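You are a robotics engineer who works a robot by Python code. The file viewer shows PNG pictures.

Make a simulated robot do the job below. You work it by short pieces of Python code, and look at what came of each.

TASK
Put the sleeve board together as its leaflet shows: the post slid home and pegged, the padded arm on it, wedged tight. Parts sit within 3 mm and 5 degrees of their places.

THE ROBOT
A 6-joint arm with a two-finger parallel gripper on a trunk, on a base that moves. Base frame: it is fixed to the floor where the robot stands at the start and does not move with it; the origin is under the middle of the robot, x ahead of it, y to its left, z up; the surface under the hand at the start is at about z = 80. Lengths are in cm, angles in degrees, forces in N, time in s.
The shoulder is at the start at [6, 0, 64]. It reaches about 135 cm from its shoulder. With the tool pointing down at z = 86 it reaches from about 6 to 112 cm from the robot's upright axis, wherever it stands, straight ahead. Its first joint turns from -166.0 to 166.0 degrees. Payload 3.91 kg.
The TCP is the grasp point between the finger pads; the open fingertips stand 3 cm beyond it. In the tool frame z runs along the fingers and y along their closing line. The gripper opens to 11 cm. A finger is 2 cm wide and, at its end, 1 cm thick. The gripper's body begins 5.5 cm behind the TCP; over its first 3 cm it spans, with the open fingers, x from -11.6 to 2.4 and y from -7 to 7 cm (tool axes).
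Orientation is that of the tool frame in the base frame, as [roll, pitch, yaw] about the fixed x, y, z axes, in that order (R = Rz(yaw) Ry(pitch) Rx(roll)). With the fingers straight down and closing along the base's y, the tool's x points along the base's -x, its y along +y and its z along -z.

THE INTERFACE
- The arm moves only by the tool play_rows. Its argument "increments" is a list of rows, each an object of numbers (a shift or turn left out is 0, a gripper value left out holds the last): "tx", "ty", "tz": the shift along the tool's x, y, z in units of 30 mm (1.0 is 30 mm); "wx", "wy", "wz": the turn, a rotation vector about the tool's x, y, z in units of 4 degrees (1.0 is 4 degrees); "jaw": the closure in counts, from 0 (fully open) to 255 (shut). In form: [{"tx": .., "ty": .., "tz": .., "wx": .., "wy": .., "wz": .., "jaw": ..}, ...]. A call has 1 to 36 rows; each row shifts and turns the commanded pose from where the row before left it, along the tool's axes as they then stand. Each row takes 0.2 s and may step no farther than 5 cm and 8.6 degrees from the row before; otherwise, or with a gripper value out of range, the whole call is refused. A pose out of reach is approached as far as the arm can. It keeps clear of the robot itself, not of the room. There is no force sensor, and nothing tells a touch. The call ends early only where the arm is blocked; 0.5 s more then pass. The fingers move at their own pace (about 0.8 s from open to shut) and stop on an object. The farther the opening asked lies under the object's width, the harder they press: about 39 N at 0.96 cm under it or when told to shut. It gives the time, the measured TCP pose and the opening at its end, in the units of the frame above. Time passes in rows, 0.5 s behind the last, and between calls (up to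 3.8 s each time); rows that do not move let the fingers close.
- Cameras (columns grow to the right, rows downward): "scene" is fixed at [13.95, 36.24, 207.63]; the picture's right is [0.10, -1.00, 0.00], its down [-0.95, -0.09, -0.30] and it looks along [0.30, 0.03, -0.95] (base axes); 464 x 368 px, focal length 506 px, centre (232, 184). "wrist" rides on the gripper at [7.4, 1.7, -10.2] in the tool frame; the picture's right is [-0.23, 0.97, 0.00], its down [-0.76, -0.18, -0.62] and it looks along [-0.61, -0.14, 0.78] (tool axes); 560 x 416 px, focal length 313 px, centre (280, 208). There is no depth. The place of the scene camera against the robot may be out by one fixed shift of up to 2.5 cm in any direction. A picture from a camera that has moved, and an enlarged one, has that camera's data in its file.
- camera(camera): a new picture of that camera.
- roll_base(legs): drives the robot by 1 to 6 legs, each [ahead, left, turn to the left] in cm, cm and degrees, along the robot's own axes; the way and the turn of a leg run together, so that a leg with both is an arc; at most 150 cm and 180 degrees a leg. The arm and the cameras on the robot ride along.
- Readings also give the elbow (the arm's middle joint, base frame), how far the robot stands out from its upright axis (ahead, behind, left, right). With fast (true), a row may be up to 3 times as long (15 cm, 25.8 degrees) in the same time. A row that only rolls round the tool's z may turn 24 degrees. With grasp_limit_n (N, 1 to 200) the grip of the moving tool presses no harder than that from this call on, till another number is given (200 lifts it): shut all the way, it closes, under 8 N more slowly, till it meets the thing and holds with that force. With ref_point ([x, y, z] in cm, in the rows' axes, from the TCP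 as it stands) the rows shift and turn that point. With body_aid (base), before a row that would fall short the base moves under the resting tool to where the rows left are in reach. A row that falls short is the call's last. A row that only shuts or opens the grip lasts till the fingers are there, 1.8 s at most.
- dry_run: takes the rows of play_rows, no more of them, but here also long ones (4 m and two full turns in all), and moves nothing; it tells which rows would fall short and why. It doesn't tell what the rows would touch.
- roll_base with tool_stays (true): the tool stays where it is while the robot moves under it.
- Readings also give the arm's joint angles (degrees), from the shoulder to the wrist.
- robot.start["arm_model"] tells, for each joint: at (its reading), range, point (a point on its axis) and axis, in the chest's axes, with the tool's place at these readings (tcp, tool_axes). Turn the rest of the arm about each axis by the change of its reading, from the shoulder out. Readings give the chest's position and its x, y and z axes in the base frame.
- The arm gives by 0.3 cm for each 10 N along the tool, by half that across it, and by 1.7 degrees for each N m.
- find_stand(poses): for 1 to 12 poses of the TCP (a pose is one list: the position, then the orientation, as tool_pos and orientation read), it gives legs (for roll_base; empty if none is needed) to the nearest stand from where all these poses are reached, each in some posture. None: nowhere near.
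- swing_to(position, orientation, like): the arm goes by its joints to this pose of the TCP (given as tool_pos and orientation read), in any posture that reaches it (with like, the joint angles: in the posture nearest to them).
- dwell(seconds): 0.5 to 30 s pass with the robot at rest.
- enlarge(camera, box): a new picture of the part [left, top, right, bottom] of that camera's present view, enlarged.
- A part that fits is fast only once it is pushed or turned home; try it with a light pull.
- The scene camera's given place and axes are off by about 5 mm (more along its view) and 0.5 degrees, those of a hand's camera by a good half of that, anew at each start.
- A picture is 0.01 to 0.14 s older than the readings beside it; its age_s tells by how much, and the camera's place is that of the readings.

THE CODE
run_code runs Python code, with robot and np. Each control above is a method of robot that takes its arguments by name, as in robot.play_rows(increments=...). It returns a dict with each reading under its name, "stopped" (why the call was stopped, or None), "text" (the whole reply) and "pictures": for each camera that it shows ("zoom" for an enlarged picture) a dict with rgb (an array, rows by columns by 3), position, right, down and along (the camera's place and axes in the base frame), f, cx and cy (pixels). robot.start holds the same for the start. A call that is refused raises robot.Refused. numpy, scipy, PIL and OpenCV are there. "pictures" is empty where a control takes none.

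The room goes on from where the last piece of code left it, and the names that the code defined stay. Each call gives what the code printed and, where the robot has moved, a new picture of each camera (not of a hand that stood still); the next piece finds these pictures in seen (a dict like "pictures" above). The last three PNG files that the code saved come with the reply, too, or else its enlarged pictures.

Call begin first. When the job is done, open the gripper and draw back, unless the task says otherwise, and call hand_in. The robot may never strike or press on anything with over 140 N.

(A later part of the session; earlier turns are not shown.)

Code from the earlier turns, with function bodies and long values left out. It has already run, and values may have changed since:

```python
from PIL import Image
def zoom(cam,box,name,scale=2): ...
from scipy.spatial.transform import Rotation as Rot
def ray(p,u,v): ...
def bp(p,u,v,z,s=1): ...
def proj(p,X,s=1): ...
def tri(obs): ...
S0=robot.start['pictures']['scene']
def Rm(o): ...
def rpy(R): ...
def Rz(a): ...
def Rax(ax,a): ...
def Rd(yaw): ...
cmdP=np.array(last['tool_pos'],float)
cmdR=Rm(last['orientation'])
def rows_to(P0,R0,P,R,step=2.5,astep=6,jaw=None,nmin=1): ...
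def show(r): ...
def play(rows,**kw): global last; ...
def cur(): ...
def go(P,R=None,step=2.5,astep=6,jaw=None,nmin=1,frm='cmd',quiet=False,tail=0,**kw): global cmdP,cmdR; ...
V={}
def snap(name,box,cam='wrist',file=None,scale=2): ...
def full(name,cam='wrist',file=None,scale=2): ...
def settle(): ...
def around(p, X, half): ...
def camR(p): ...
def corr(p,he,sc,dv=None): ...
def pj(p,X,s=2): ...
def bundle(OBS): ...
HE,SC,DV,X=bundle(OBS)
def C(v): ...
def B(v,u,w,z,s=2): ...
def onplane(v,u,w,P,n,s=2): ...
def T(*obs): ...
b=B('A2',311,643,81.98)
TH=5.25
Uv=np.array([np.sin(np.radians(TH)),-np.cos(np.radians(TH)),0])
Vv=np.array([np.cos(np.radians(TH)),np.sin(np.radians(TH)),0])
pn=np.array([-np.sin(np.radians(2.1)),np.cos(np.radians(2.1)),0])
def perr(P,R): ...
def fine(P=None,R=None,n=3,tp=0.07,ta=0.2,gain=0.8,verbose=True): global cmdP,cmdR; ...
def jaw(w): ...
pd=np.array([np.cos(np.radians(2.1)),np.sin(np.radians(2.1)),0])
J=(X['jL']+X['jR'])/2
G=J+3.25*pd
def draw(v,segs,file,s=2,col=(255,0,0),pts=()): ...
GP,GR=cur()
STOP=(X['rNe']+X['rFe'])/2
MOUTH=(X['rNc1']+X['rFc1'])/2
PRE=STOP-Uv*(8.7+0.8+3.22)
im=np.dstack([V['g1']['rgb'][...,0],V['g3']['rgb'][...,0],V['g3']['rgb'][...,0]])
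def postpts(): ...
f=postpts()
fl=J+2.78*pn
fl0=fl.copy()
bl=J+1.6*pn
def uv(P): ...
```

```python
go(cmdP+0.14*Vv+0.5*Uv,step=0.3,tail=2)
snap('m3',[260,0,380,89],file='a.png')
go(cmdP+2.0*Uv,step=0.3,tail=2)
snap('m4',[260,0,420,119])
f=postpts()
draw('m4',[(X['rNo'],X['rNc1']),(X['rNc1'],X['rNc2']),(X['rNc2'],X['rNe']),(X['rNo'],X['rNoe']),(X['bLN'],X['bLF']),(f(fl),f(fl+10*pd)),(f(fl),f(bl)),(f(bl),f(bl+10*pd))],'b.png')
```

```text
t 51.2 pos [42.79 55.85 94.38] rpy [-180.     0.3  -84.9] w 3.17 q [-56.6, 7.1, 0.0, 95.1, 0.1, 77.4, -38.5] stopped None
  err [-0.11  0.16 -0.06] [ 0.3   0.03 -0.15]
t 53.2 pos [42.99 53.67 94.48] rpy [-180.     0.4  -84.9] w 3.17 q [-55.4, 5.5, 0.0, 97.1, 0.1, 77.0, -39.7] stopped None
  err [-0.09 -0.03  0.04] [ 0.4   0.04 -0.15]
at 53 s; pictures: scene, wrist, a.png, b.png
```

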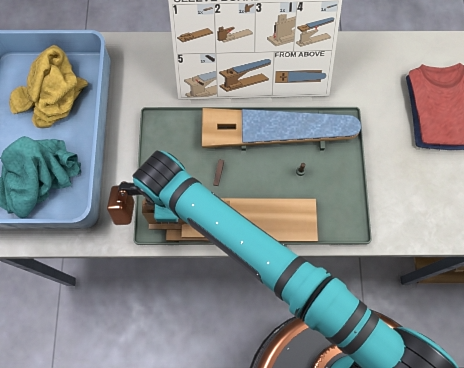

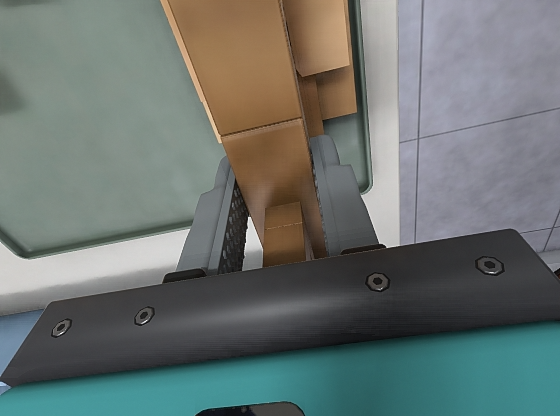

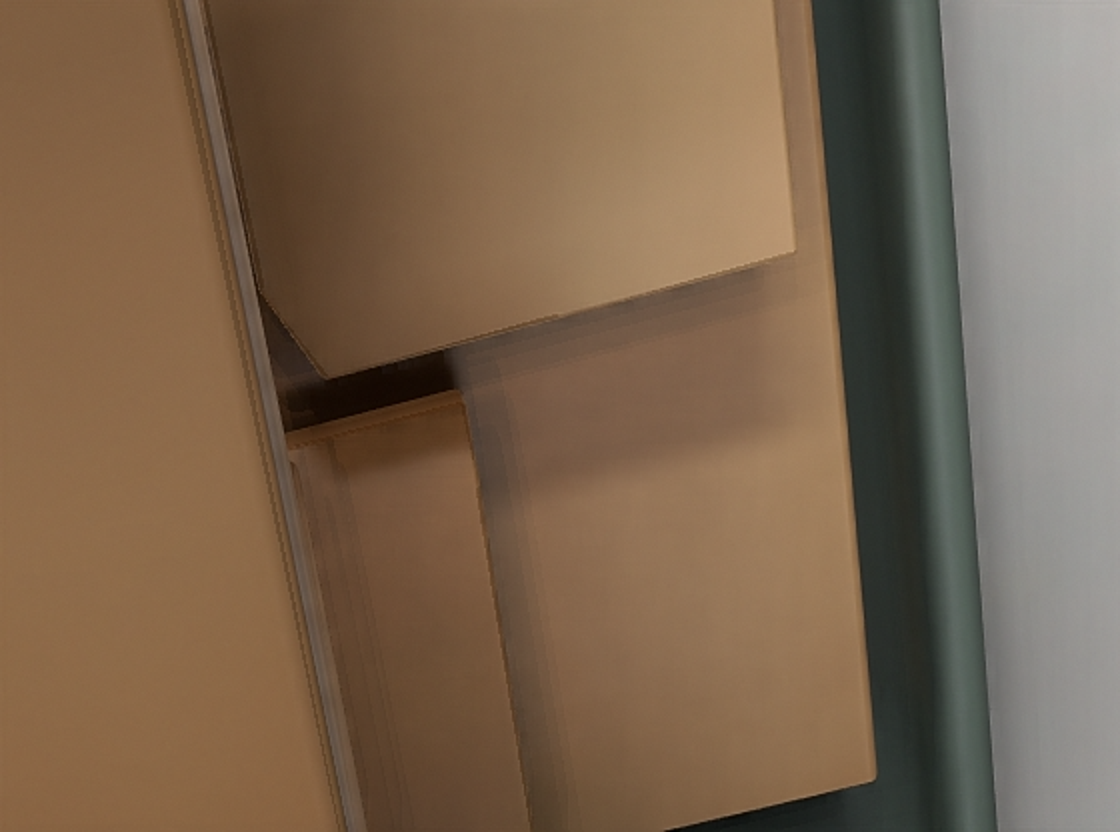

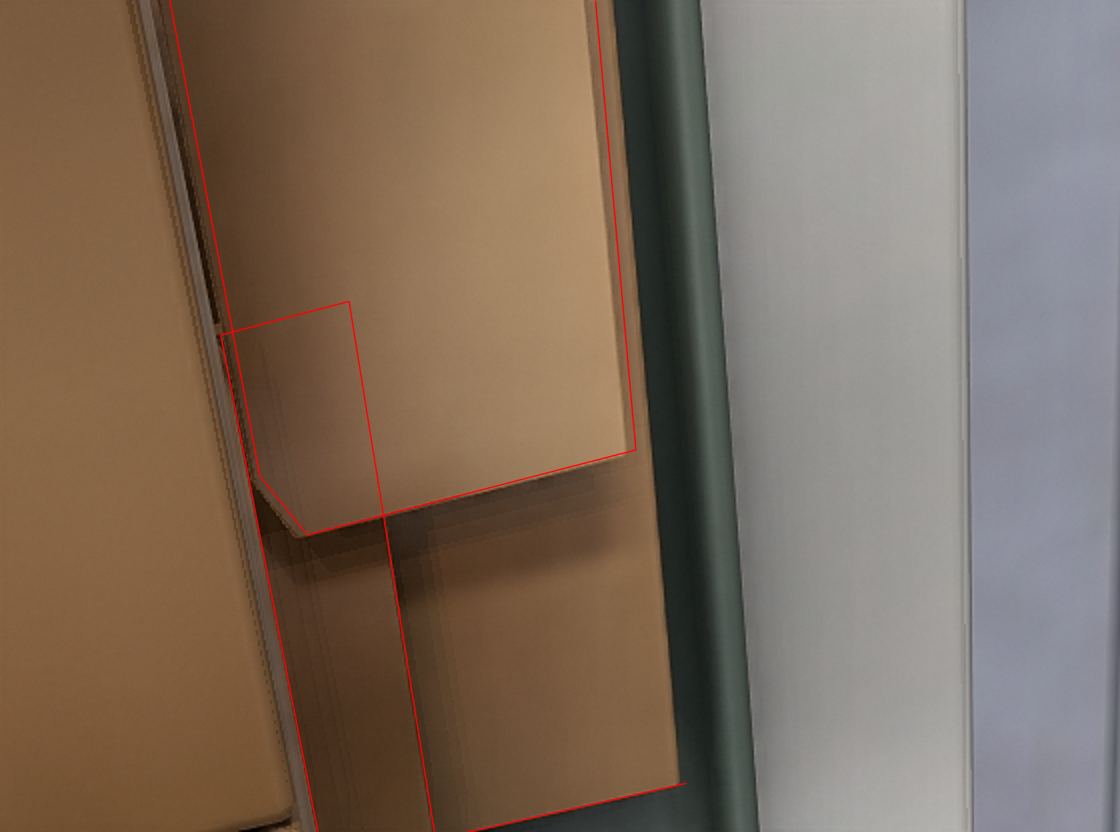

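```python
def postview(n,file):
    snap(n,[230,0,430,149])
    f=postpts()
    print('post front',uv(f(J-[0,0,11.8])),'back',uv(f(J+10*pd-[0,0,11.8])))
    draw(n,[(X['rNo'],X['rNc1']),(X['rNc1'],X['rNc2']),(X['rNc2'],X['rNe']),(X['rNo'],X['rNoe']),(X['rNe'],X['rNoe']),(X['bLN'],X['bLF']),(f(fl),f(fl+10*pd)),(f(fl),f(bl)),(f(bl),f(bl+10*pd)),(f(X['jL']),f(X['jR']))],file)
go(cmdP+3.2*Uv-[0,0,0.03],step=0.4,tail=2)
postview('m5','a.png')
go(cmdP+3.3*Uv,step=0.4,tail=2)
postview('m6','b.png')
```

```text
t 55.4 pos [43.32 50.47 94.36] rpy [-180.     0.3  -84.9] w 3.17 q [-53.5, 3.3, 0.0, 99.7, 0.1, 76.7, -41.6] stopped None
  err [-0.05 -0.05 -0.05] [ 0.3   0.03 -0.15]
post front [-3.85  0.11 82.04] back [-13.85   0.1   82.11]
t 57.7 pos [43.56 47.1  94.37] rpy [-180.     0.3  -84.9] w 3.17 q [-51.5, 0.9, 0.0, 102.4, 0.1, 76.4, -43.6] stopped None
  err [-0.11 -0.13 -0.04] [ 0.3   0.03 -0.15]
post front [-0.47  0.04 82.05] back [-10.47   0.03  82.12]
at 58 s; pictures: scene, wrist, a.png, b.png
```

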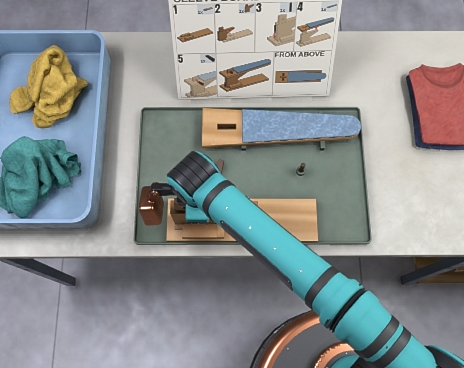

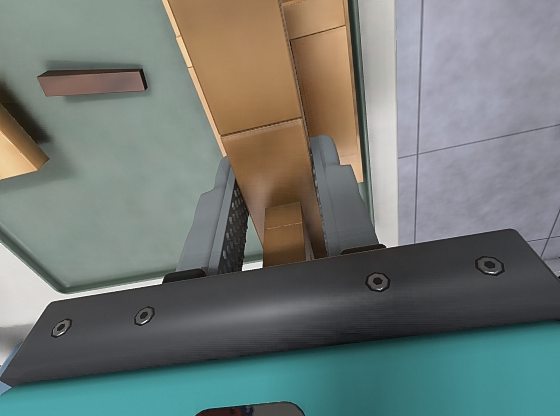

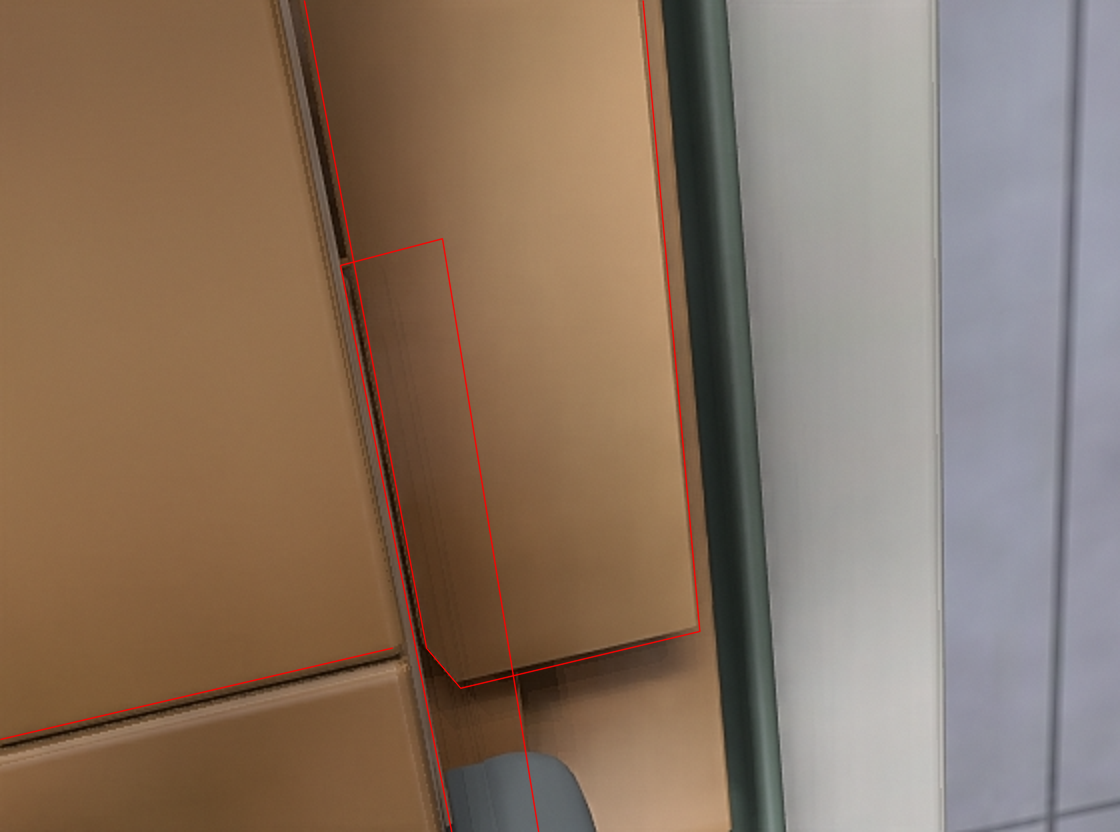

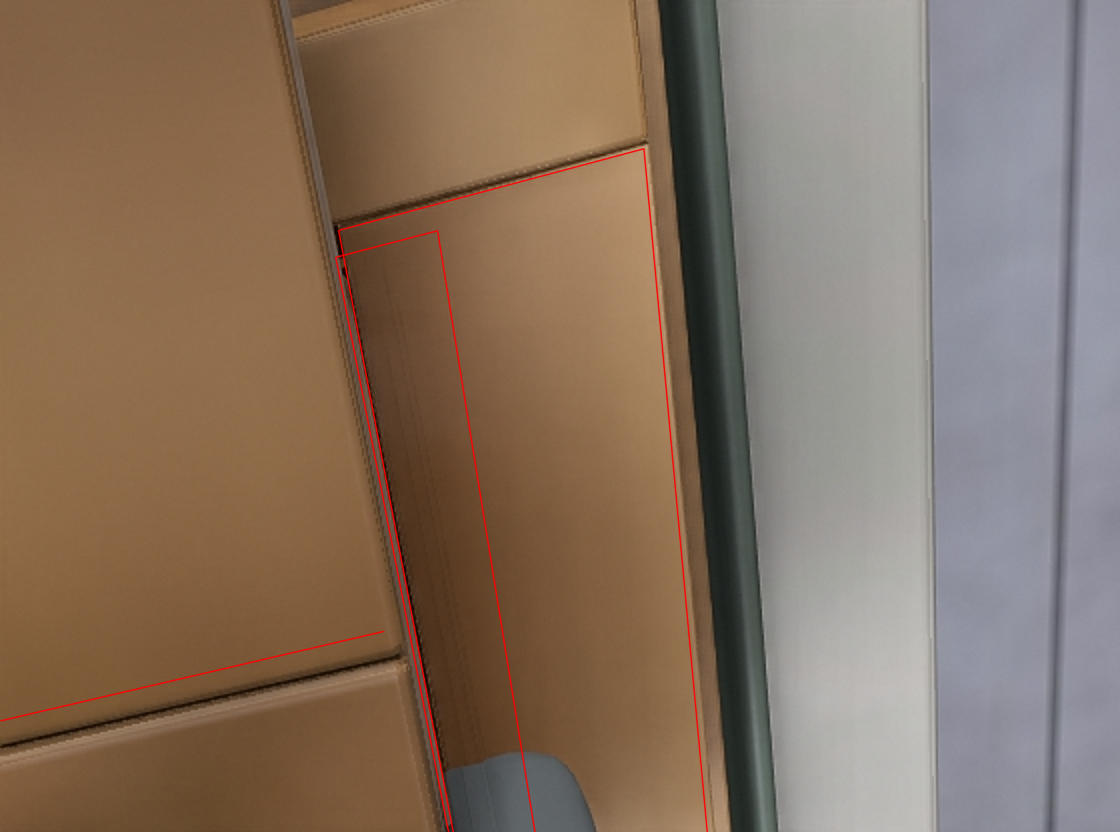

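```python
go(cmdP+0.55*Uv,step=0.15,tail=2)
postview('m7','a.png')
go(cmdP+0.3*Uv,step=0.1,tail=2)
postview('m8','b.png')
```

```text
t 59.0 pos [43.72 46.39 94.37] rpy [-180.     0.3  -84.9] w 3.17 q [-51.0, 0.5, 0.0, 102.8, 0.1, 76.4, -44.1] stopped None
  err [-0.   -0.29 -0.04] [ 0.3   0.03 -0.15]
post front [ 0.25  0.14 82.05] back [-9.75  0.13 82.12]
t 60.1 pos [43.7  46.35 94.36] rpy [179.9   0.1 -84.9] w 3.17 q [-50.8, 0.4, 0.0, 102.9, 0.1, 76.5, -44.3] stopped None
  err [-0.05 -0.03 -0.05] [ 0.09  0.11 -0.15]
post front [ 0.33  0.09 82.05] back [-9.67  0.08 82.08]
at 60 s; pictures: scene, wrist, a.png, b.png
```

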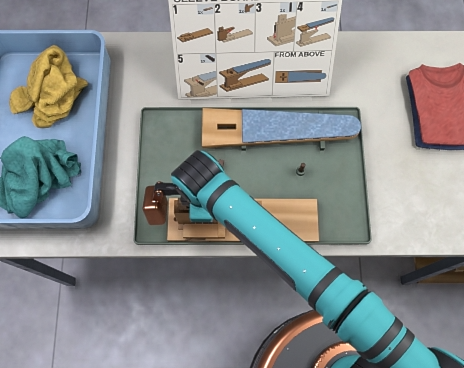

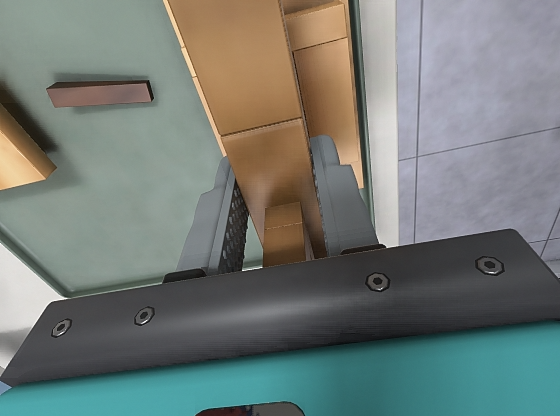

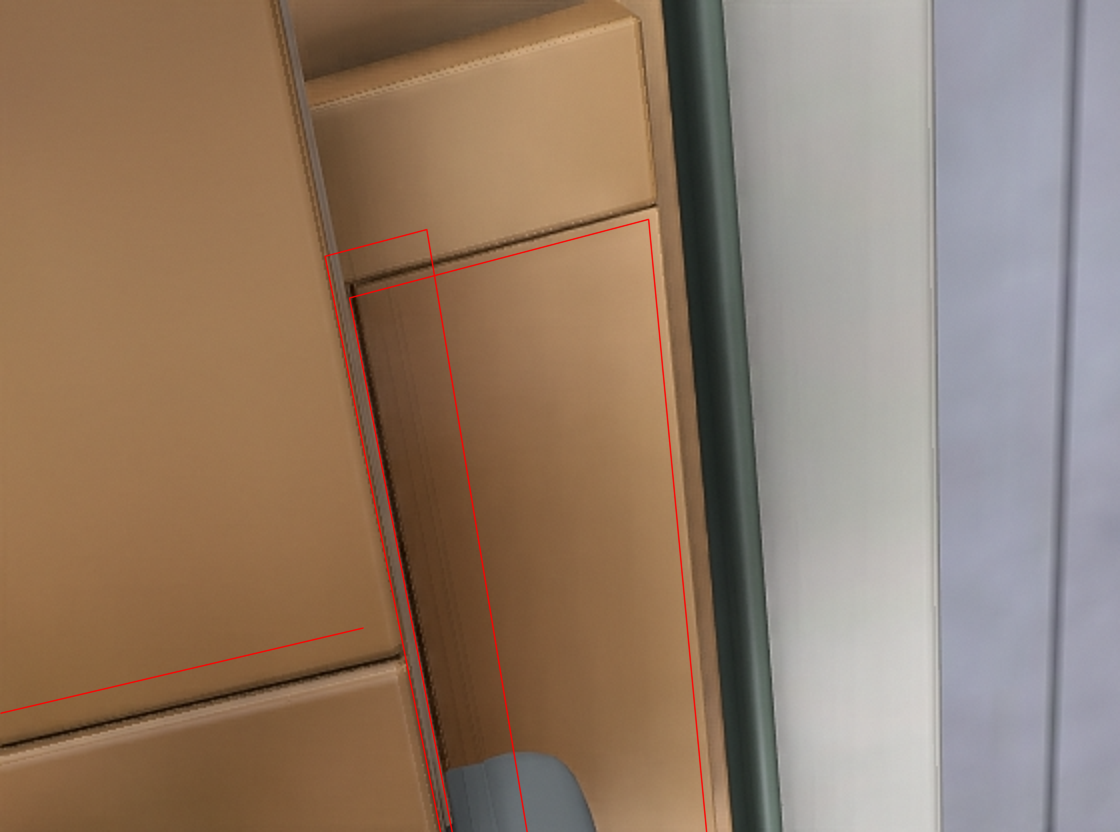

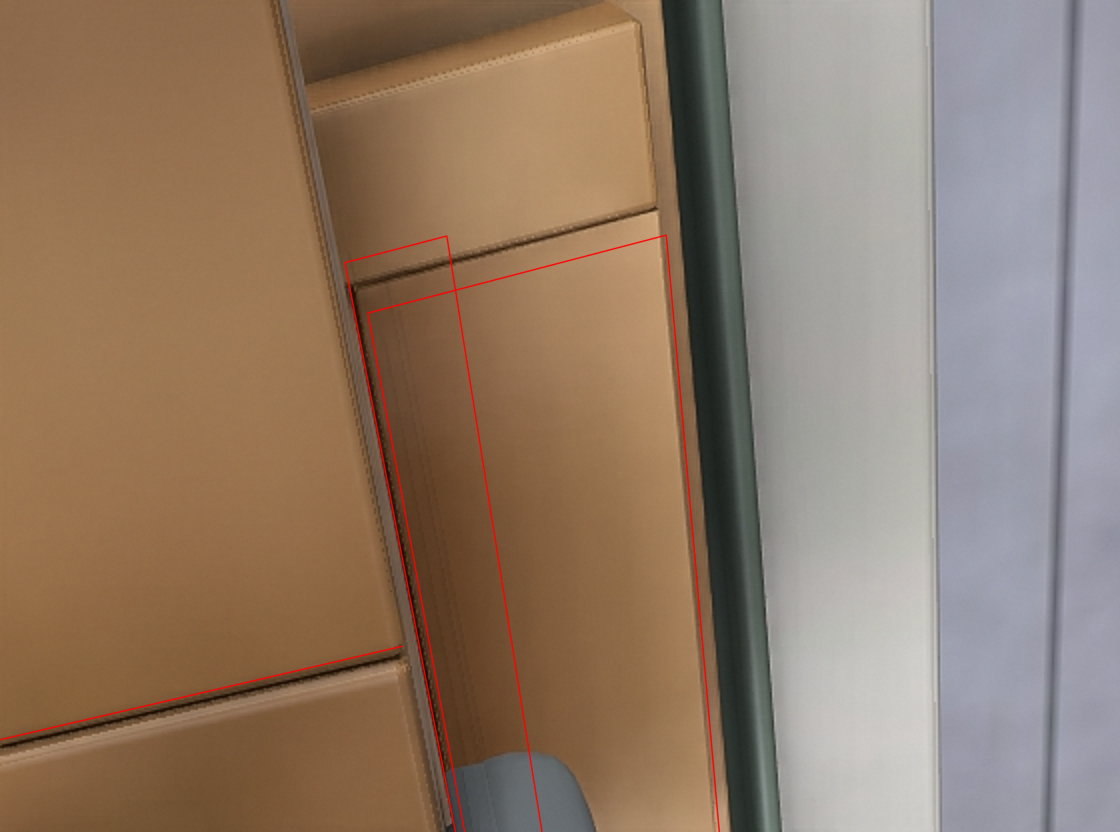

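```python
go(cmdP-[0,0,0.05],quiet=True)
show(play([dict(jaw=jaw(6.5))]+[dict(tx=0.0)]))
go(cmdP+[0,0,5],step=1.2,quiet=True)
go(cmdP+[0,0,9],quiet=True)
go([42,62,108],Rd(5),astep=8,jaw=0,quiet=True)
go([42,61,106],Rd(-85),astep=8,quiet=True);show(settle())
p=full('F')
snap('F1',around(p,[43,53,84],9),file='a.png')
snap('F2',around(p,[43.5,47,92],14),file='b.png');
```

```text
t 61.4 pos [43.9  46.2  94.48] rpy [179.8   0.  -84.9] w 6.49 q [-50.8, 0.5, 0.0, 102.8, 0.1, 76.6, -44.4] stopped None
t 70.6 pos [ 41.91  60.76 106.03] rpy [-179.9    0.1   94.9] w 10.99 q [-59.5, 10.8, 0.0, 78.4, -0.1, 90.8, 144.7] stopped None
at 71 s; pictures: scene, wrist, a.png, b.png
```

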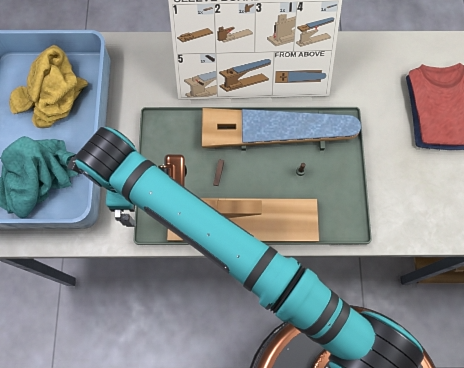

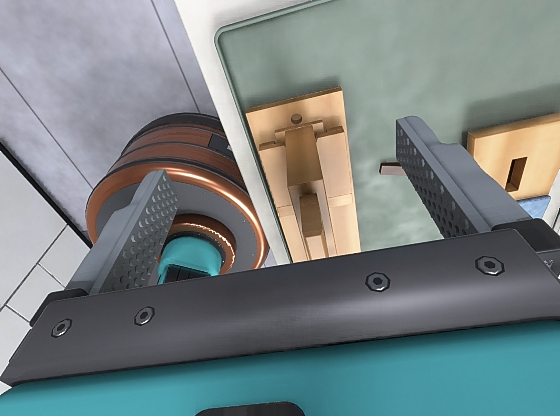

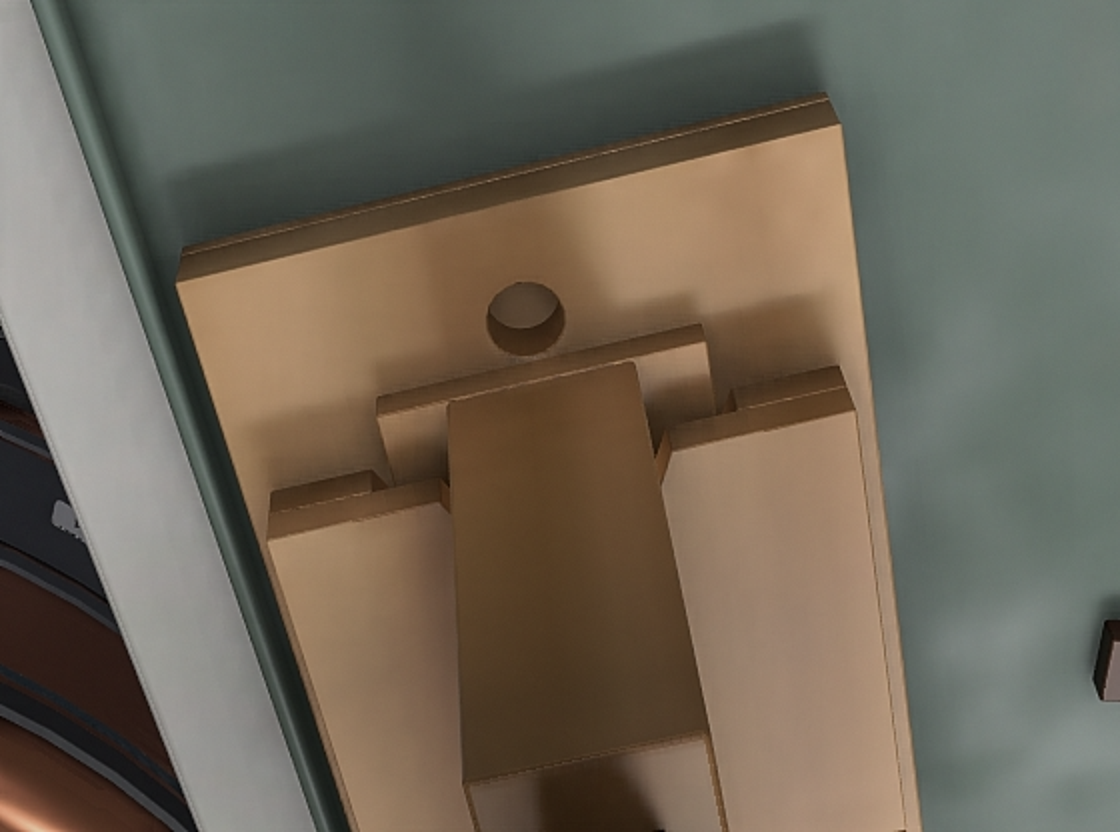

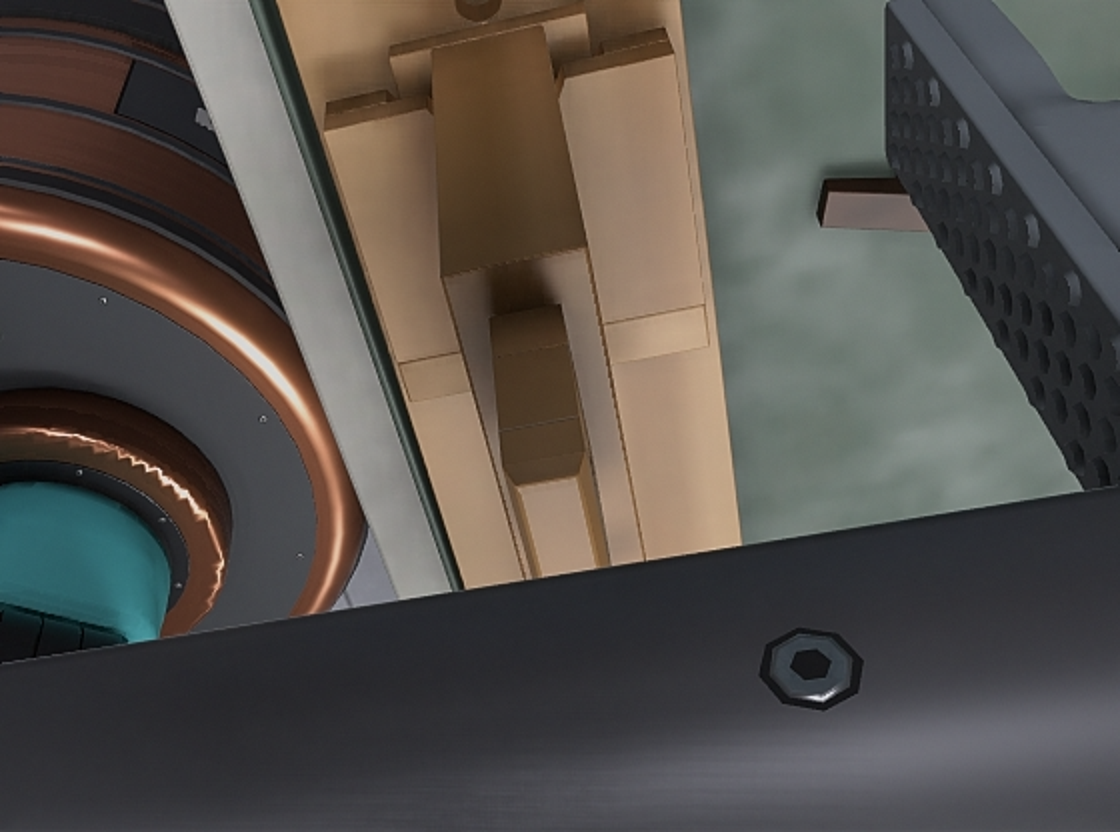

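```python
def dry(P,R,P0=None,R0=None):
    rows=rows_to(cmdP if P0 is None else P0,cmdR if R0 is None else R0,P,R,step=5,astep=8)
    return robot.dry_run(increments=rows)['text']
go([44,50,120],Rd(-85),quiet=True)
Rs=Rax([0,1,0],-85)@Rd(-90)
print(Rs);print(dry([58,36,130],Rs))
print(robot.find_stand(poses=[[58,36,130]+list(map(float,rpy(Rs)))]))
```

```text
[[-0.    0.09  1.  ]
 [ 1.    0.    0.  ]
 [-0.    1.   -0.09]]
every row is in reach
{'stopped': None, 'text': 'legs: []', 'legs': [], 'pictures': {}}
at 73 s; pictures: scene, wrist
```

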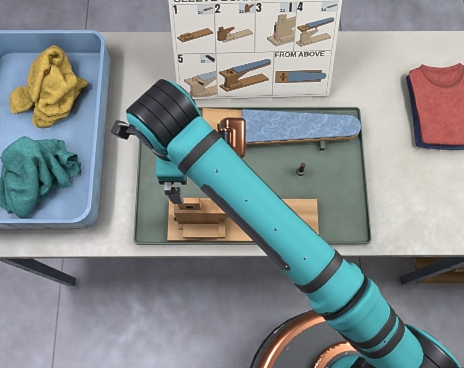

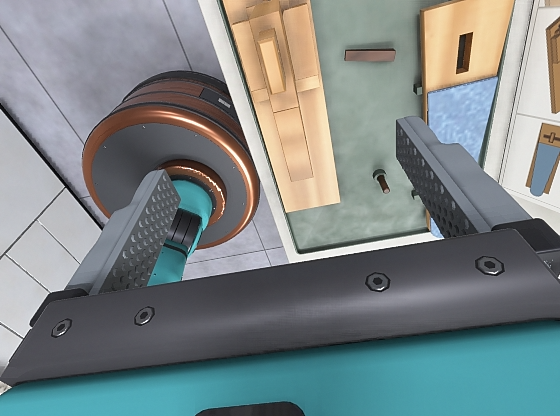

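```python
go([55,36,130],Rs,astep=6,jaw=jaw(1.2));show(settle())
p=full('sc',cam='scene')
P,R=cur()
snap('hand1',around(p,P+R@np.array([-2,0,-6]),17),cam='scene')
def tl(x,y,z): return P+R@np.array([x,y,z],float)
segs=[]
for x in range(-14,11,2): segs.append((tl(x,0,-14),tl(x,0,4)))
for z in range(-14,5,2): segs.append((tl(-14,0,z),tl(10,0,z)))
draw('hand1',[],'a.png')
draw('hand1',segs,'b.png',pts=[P,tl(7.4,1.7,-10.2)])
```

```text
t 76.3 pos [ 54.86  35.82 130.13] rpy [95.2 -0.1 90. ] w 1.24 q [-51.7, -12.6, 0.0, 97.8, -79.8, 52.6, 170.1] stopped None
  err [-0.14 -0.18  0.13] [0.1 0.2 0. ]
t 76.8 pos [ 54.86  35.83 130.13] rpy [95.2 -0.1 89.9] w 1.24 q [-51.7, -12.6, 0.0, 97.8, -79.9, 52.7, 170.1] stopped None
at 77 s; pictures: scene, wrist, a.png, b.png
```

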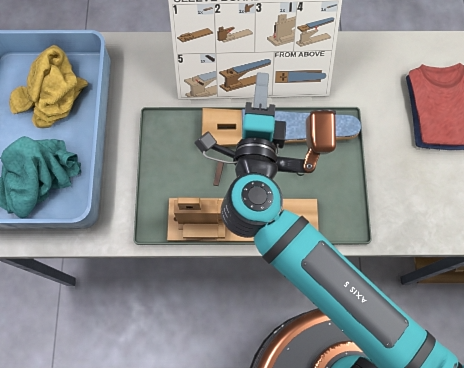

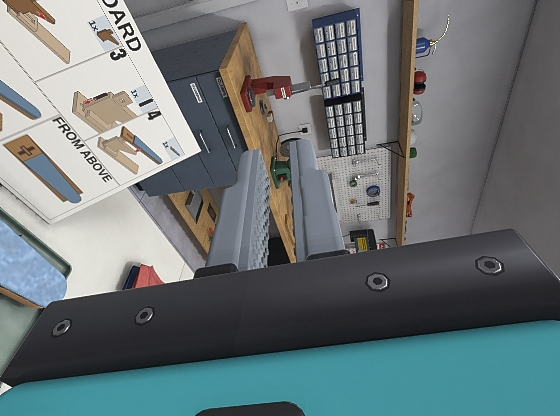

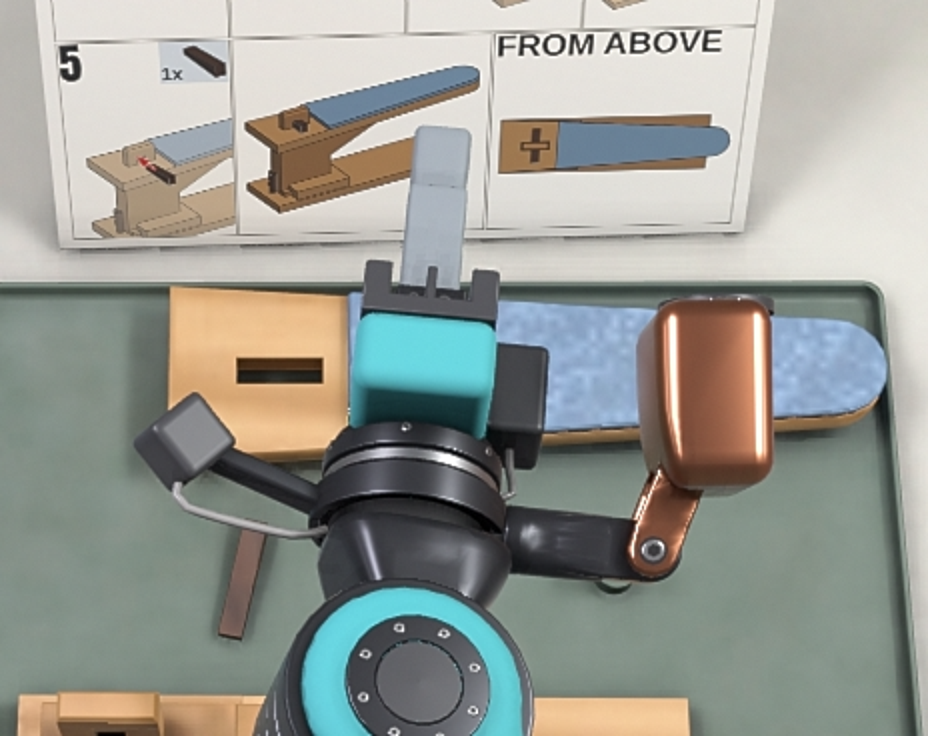

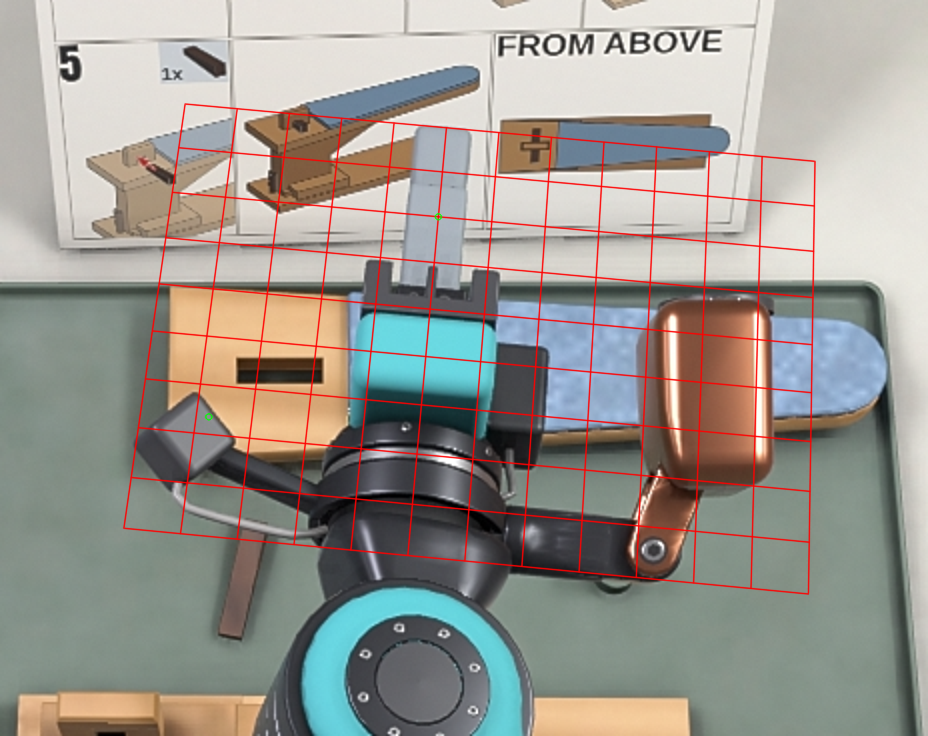

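```python
p=dict(S0);p['cam']='scene';V['S0x']=p
for z in (86,88,90,92,94,96):
    print(z,[uv(B('S0x',u,w,z,1))[:2] for u,w in ((103,50),(93,210))],[uv(B('C',u,w,z,1))[:2] for u,w in ((90,71),(330,1))])
TILT=45
def Rpeg(th=TILT,yaw=TH): return Rz(yaw)@Rax([1,0,0],-th)@Rd(-90)
print(Rpeg())
print(dry([45,45,120],Rd(-85)))
print(dry([58.5,26,95],Rpeg(),np.array([45,45,120.]),Rd(-85)))
Image.fromarray(V['C']['rgb']).resize((1120,832),Image.BICUBIC).save('a.png')
zoom('scene',[0,20,150,240],'b.png');
```

```text
86 [array([-31.9 ,  46.34]), array([-30.53,   1.08])] [array([-29.77,  -1.53]), array([-30.12,  24.22])]
88 [array([-31.31,  45.07]), array([-29.97,   0.56])] [array([-30.03,  -0.29]), array([-30.36,  24.  ])]
90 [array([-30.72,  43.8 ]), array([-29.4 ,   0.03])] [array([-30.28,   0.95]), array([-30.59,  23.78])]
92 [array([-30.13,  42.53]), array([-28.83,  -0.49])] [array([-30.53,   2.2 ]), array([-30.83,  23.56])]
94 [array([-29.54,  41.25]), array([-28.26,  -1.01])] [array([-30.79,   3.44]), array([-31.06,  23.34])]
96 [array([-28.95,  39.98]), array([-27.7 ,  -1.54])] [array([-31.04,   4.68]), array([-31.3 ,  23.12])]
[[-0.06  1.    0.06]
 [ 0.7   0.09 -0.7 ]
 [-0.71 -0.   -0.71]]
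every row is in reach
every row is in reach
at 77 s; pictures: scene, wrist, a.png, b.png
```

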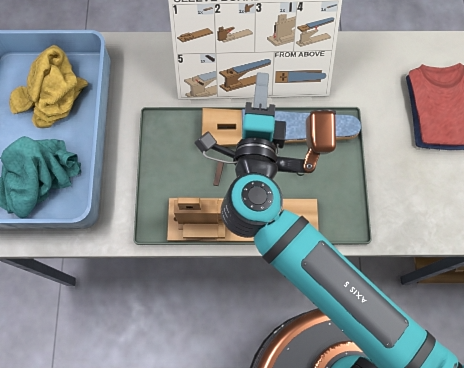

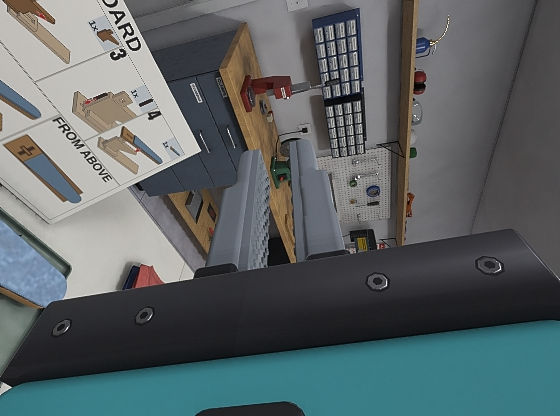

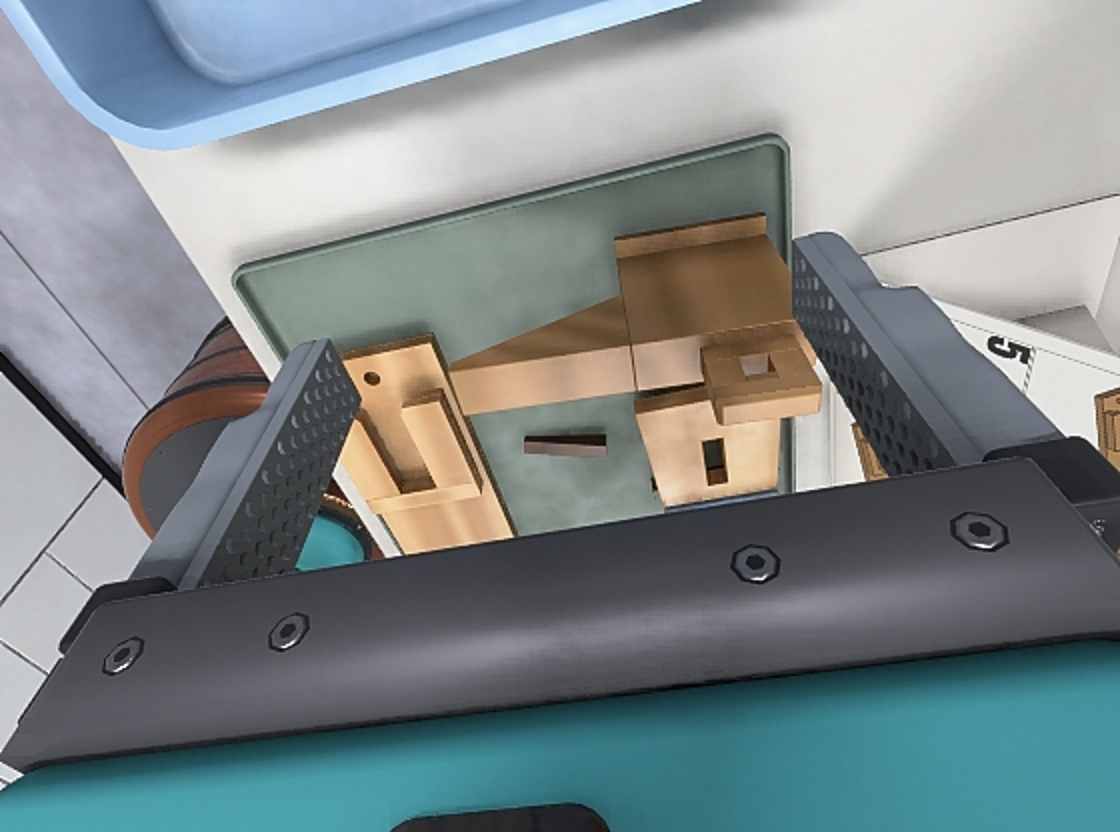

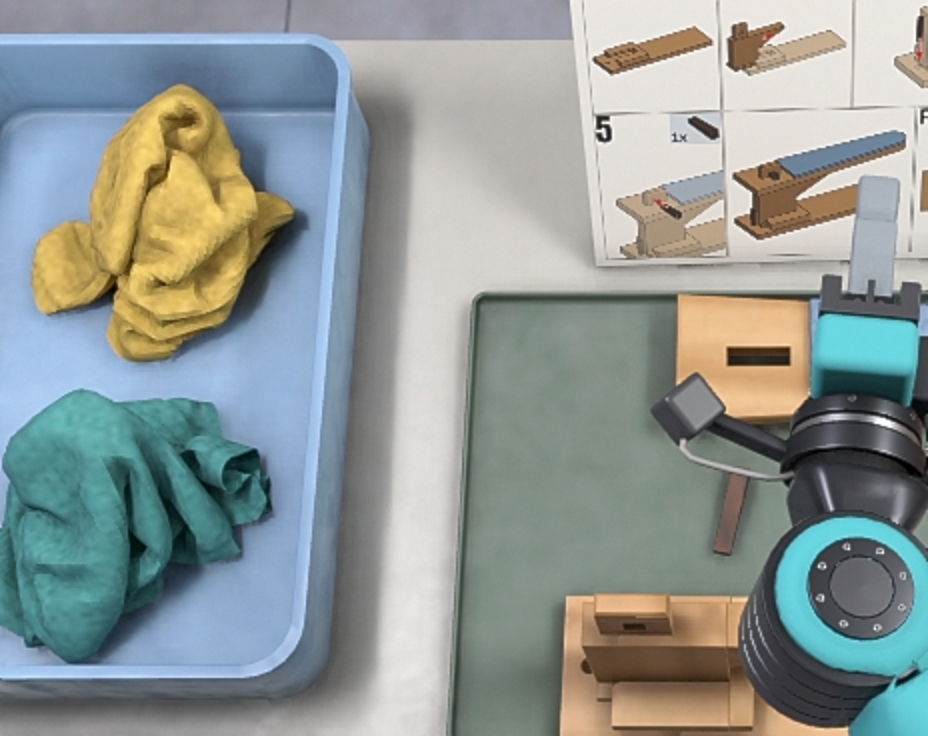

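```python
go([48,42,122],Rd(-85),astep=6,jaw=jaw(5),quiet=True)
go([57,27,102],Rd(-85),quiet=True);show(settle())
p=full('pg0');snap('pg1',around(p,[58.8,22.6,84],6),file='a.png')
go([58.5,27,92],Rpeg(),astep=5,step=1.5,quiet=True);fine()
p=full('pg2');snap('pg3',around(p,[58.8,22.6,84],6.5),file='b.png');
```

```text
t 83.5 pos [ 57.01  26.94 102.2 ] rpy [180.    0.2  94.9] w 4.98 q [-27.9, -2.1, 0.0, 97.5, -0.1, 84.6, 113.1] stopped None
t 88.6 pos [58.52 27.13 92.15] rpy [-180.    44.9   95.3] w 4.98 q [-39.1, 7.9, 0.0, 102.9, -36.2, 96.5, 128.7] stopped None
  fine err [0.02 0.13 0.15] [0.1  0.01 0.05]
at 89 s; pictures: scene, wrist, a.png, b.png
```

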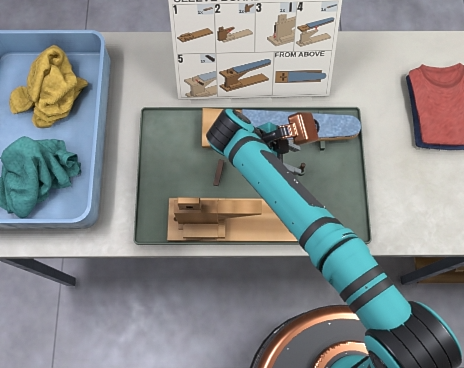

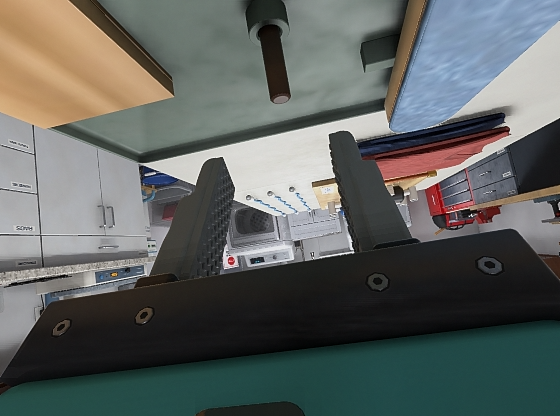

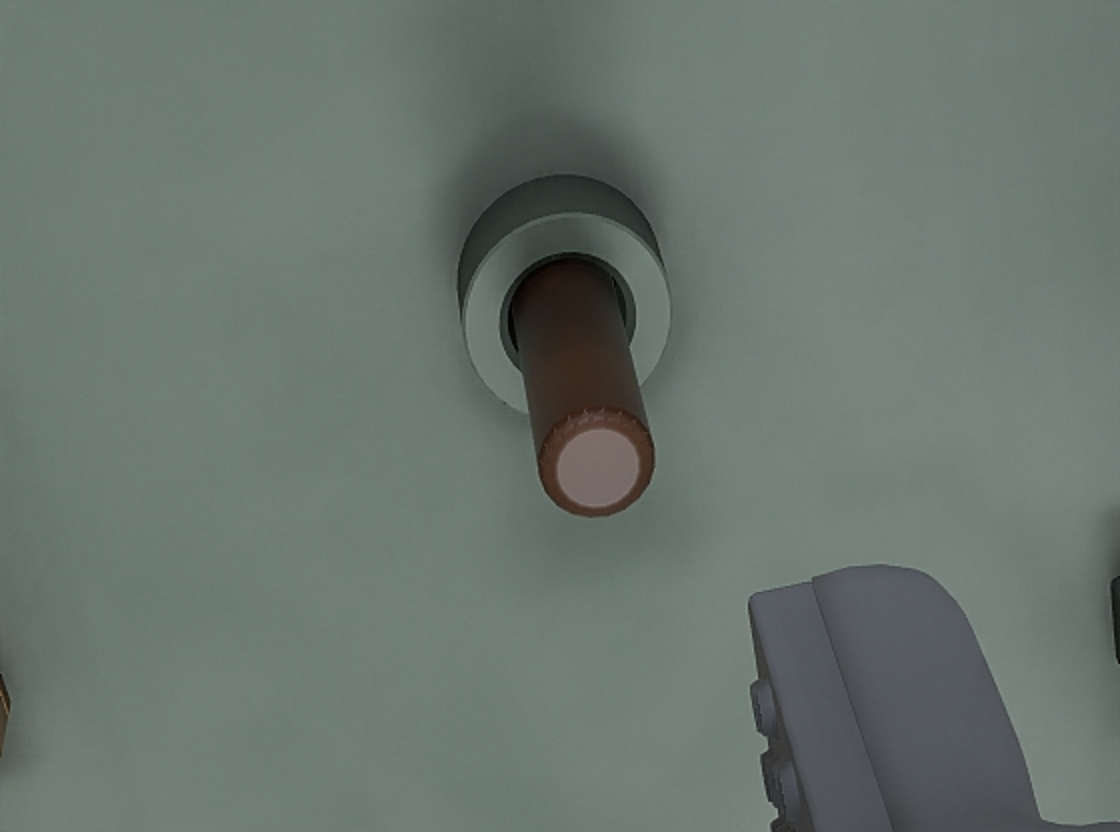

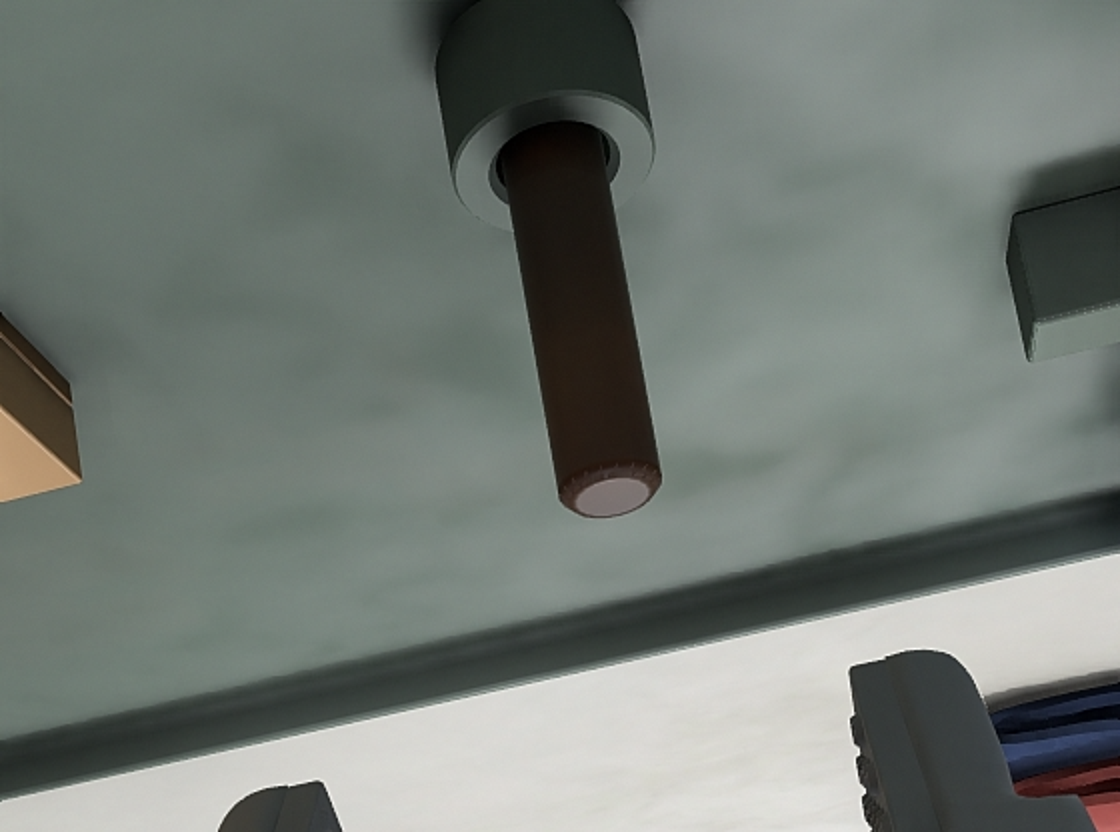

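```python
print(T(('pg1',598,468),('pg3',612,497),('P4',399,420)),T(('pg1',598,468),('pg3',612,497)))
print(T(('pg1',567,315),('pg3',554,161)))
L=[];Rl=[]
for n,p in V.items():
    if p['cam']=='wrist':
        R=Rm(p['to']);L.append(R.T@(p['position']-p['tp']));Rl.append(R.T@camR(p))
L=np.array(L);print(L.mean(0),L.std(0))
RC0=Rot.from_matrix(Rl).mean().as_matrix();print(np.std([np.degrees(Rot.from_matrix(RC0.T@r).as_rotvec()) for r in Rl],0))
TC=L.mean(0)+RC0@HE[:3];RC=RC0@Rot.from_rotvec(np.radians(HE[3:])).as_matrix();print(TC)
def CT(v):
    q=dict(V[v]);q.update(position=TC,right=RC[:,0],down=RC[:,1],along=RC[:,2]);return q
def tplane(v,u,w,y,ax=1):
    o,d=ray(CT(v),u/2,w/2);return o+d*(y-o[ax])/d[ax]
# finger tip corners, open 11 cm
print('right near',tplane('B2',521,437,5.5),'right far',tplane('B2',520,576,5.5))
print('left near',tplane('E1',274,327,-5.5),'left far',tplane('E1',354,479,-5.5))
print(tplane('pg3',849,667,2.49),tplane('pg3',322,781,-2.49))
```

```text
(array([59.15, 23.01, 85.94]), [0.09, 0.03, 0.07]) (array([59.15, 22.87, 85.84]), [0.01, 0.01])
(array([59.15, 22.92, 81.67]), [0.01, 0.01])
[  7.42   1.71 -10.24] [0.11 0.17 0.07]
[0.08 0.07 0.09]
[  7.65   1.68 -10.29]
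right near [1.02 5.5  2.94] right far [-0.97  5.5   2.99]
left near [ 1.11 -5.5   2.74] left far [-0.75 -5.5   2.7 ]
[0.96 2.49 3.04] [ 1.19 -2.49  2.57]
at 89 s; pictures: none, as the robot has not moved
```

```python
TILT=52;RP=Rpeg(52)
PEG=np.array([59.15,22.92,85.9])
corner=PEG+0.55*Uv-[0,0,0.8]
GPg=corner-RP@np.array([-1,0,3.]);print(GPg)
go(GPg+[0,0,3]-1.0*Uv,RP,step=1.2,astep=4,jaw=jaw(3.2),quiet=True)
go(GPg,step=0.6,tail=2)
fine(n=2,tp=0.1,ta=0.3)
p=full('pg4');snap('pg5',around(p,PEG-[0,0,2],5),file='a.png')
p=full('sc',cam='scene');snap('pg6',around(p,PEG,9.5),cam='scene')
P,R=cur()
segs=[]
for y in (-1.6,1.6):
    segs+=[(tl(-1,y,3),tl(1,y,3)),(tl(-1,y,3),tl(-1,y,-3)),(tl(1,y,3),tl(1,y,-3))]
draw('pg6',segs,'b.png',pts=[PEG])
```

```text
[58.93 25.34 86.16]
t 91.5 pos [58.99 25.34 86.22] rpy [-179.8   51.9   95.3] w 3.16 q [-38.8, 10.7, 0.0, 107.9, -41.0, 94.8, 132.9] stopped None
  err [0.06 0.   0.06] [ 0.09  0.13 -0.11]
t 91.9 pos [58.98 25.34 86.22] rpy [-179.8   51.9   95.3] w 3.16 q [-38.8, 10.7, 0.0, 107.9, -41.0, 94.8, 132.9] stopped None
  fine err [0.05 0.   0.06] [ 0.09  0.13 -0.11]
at 92 s; pictures: scene, wrist, a.png, b.png
```

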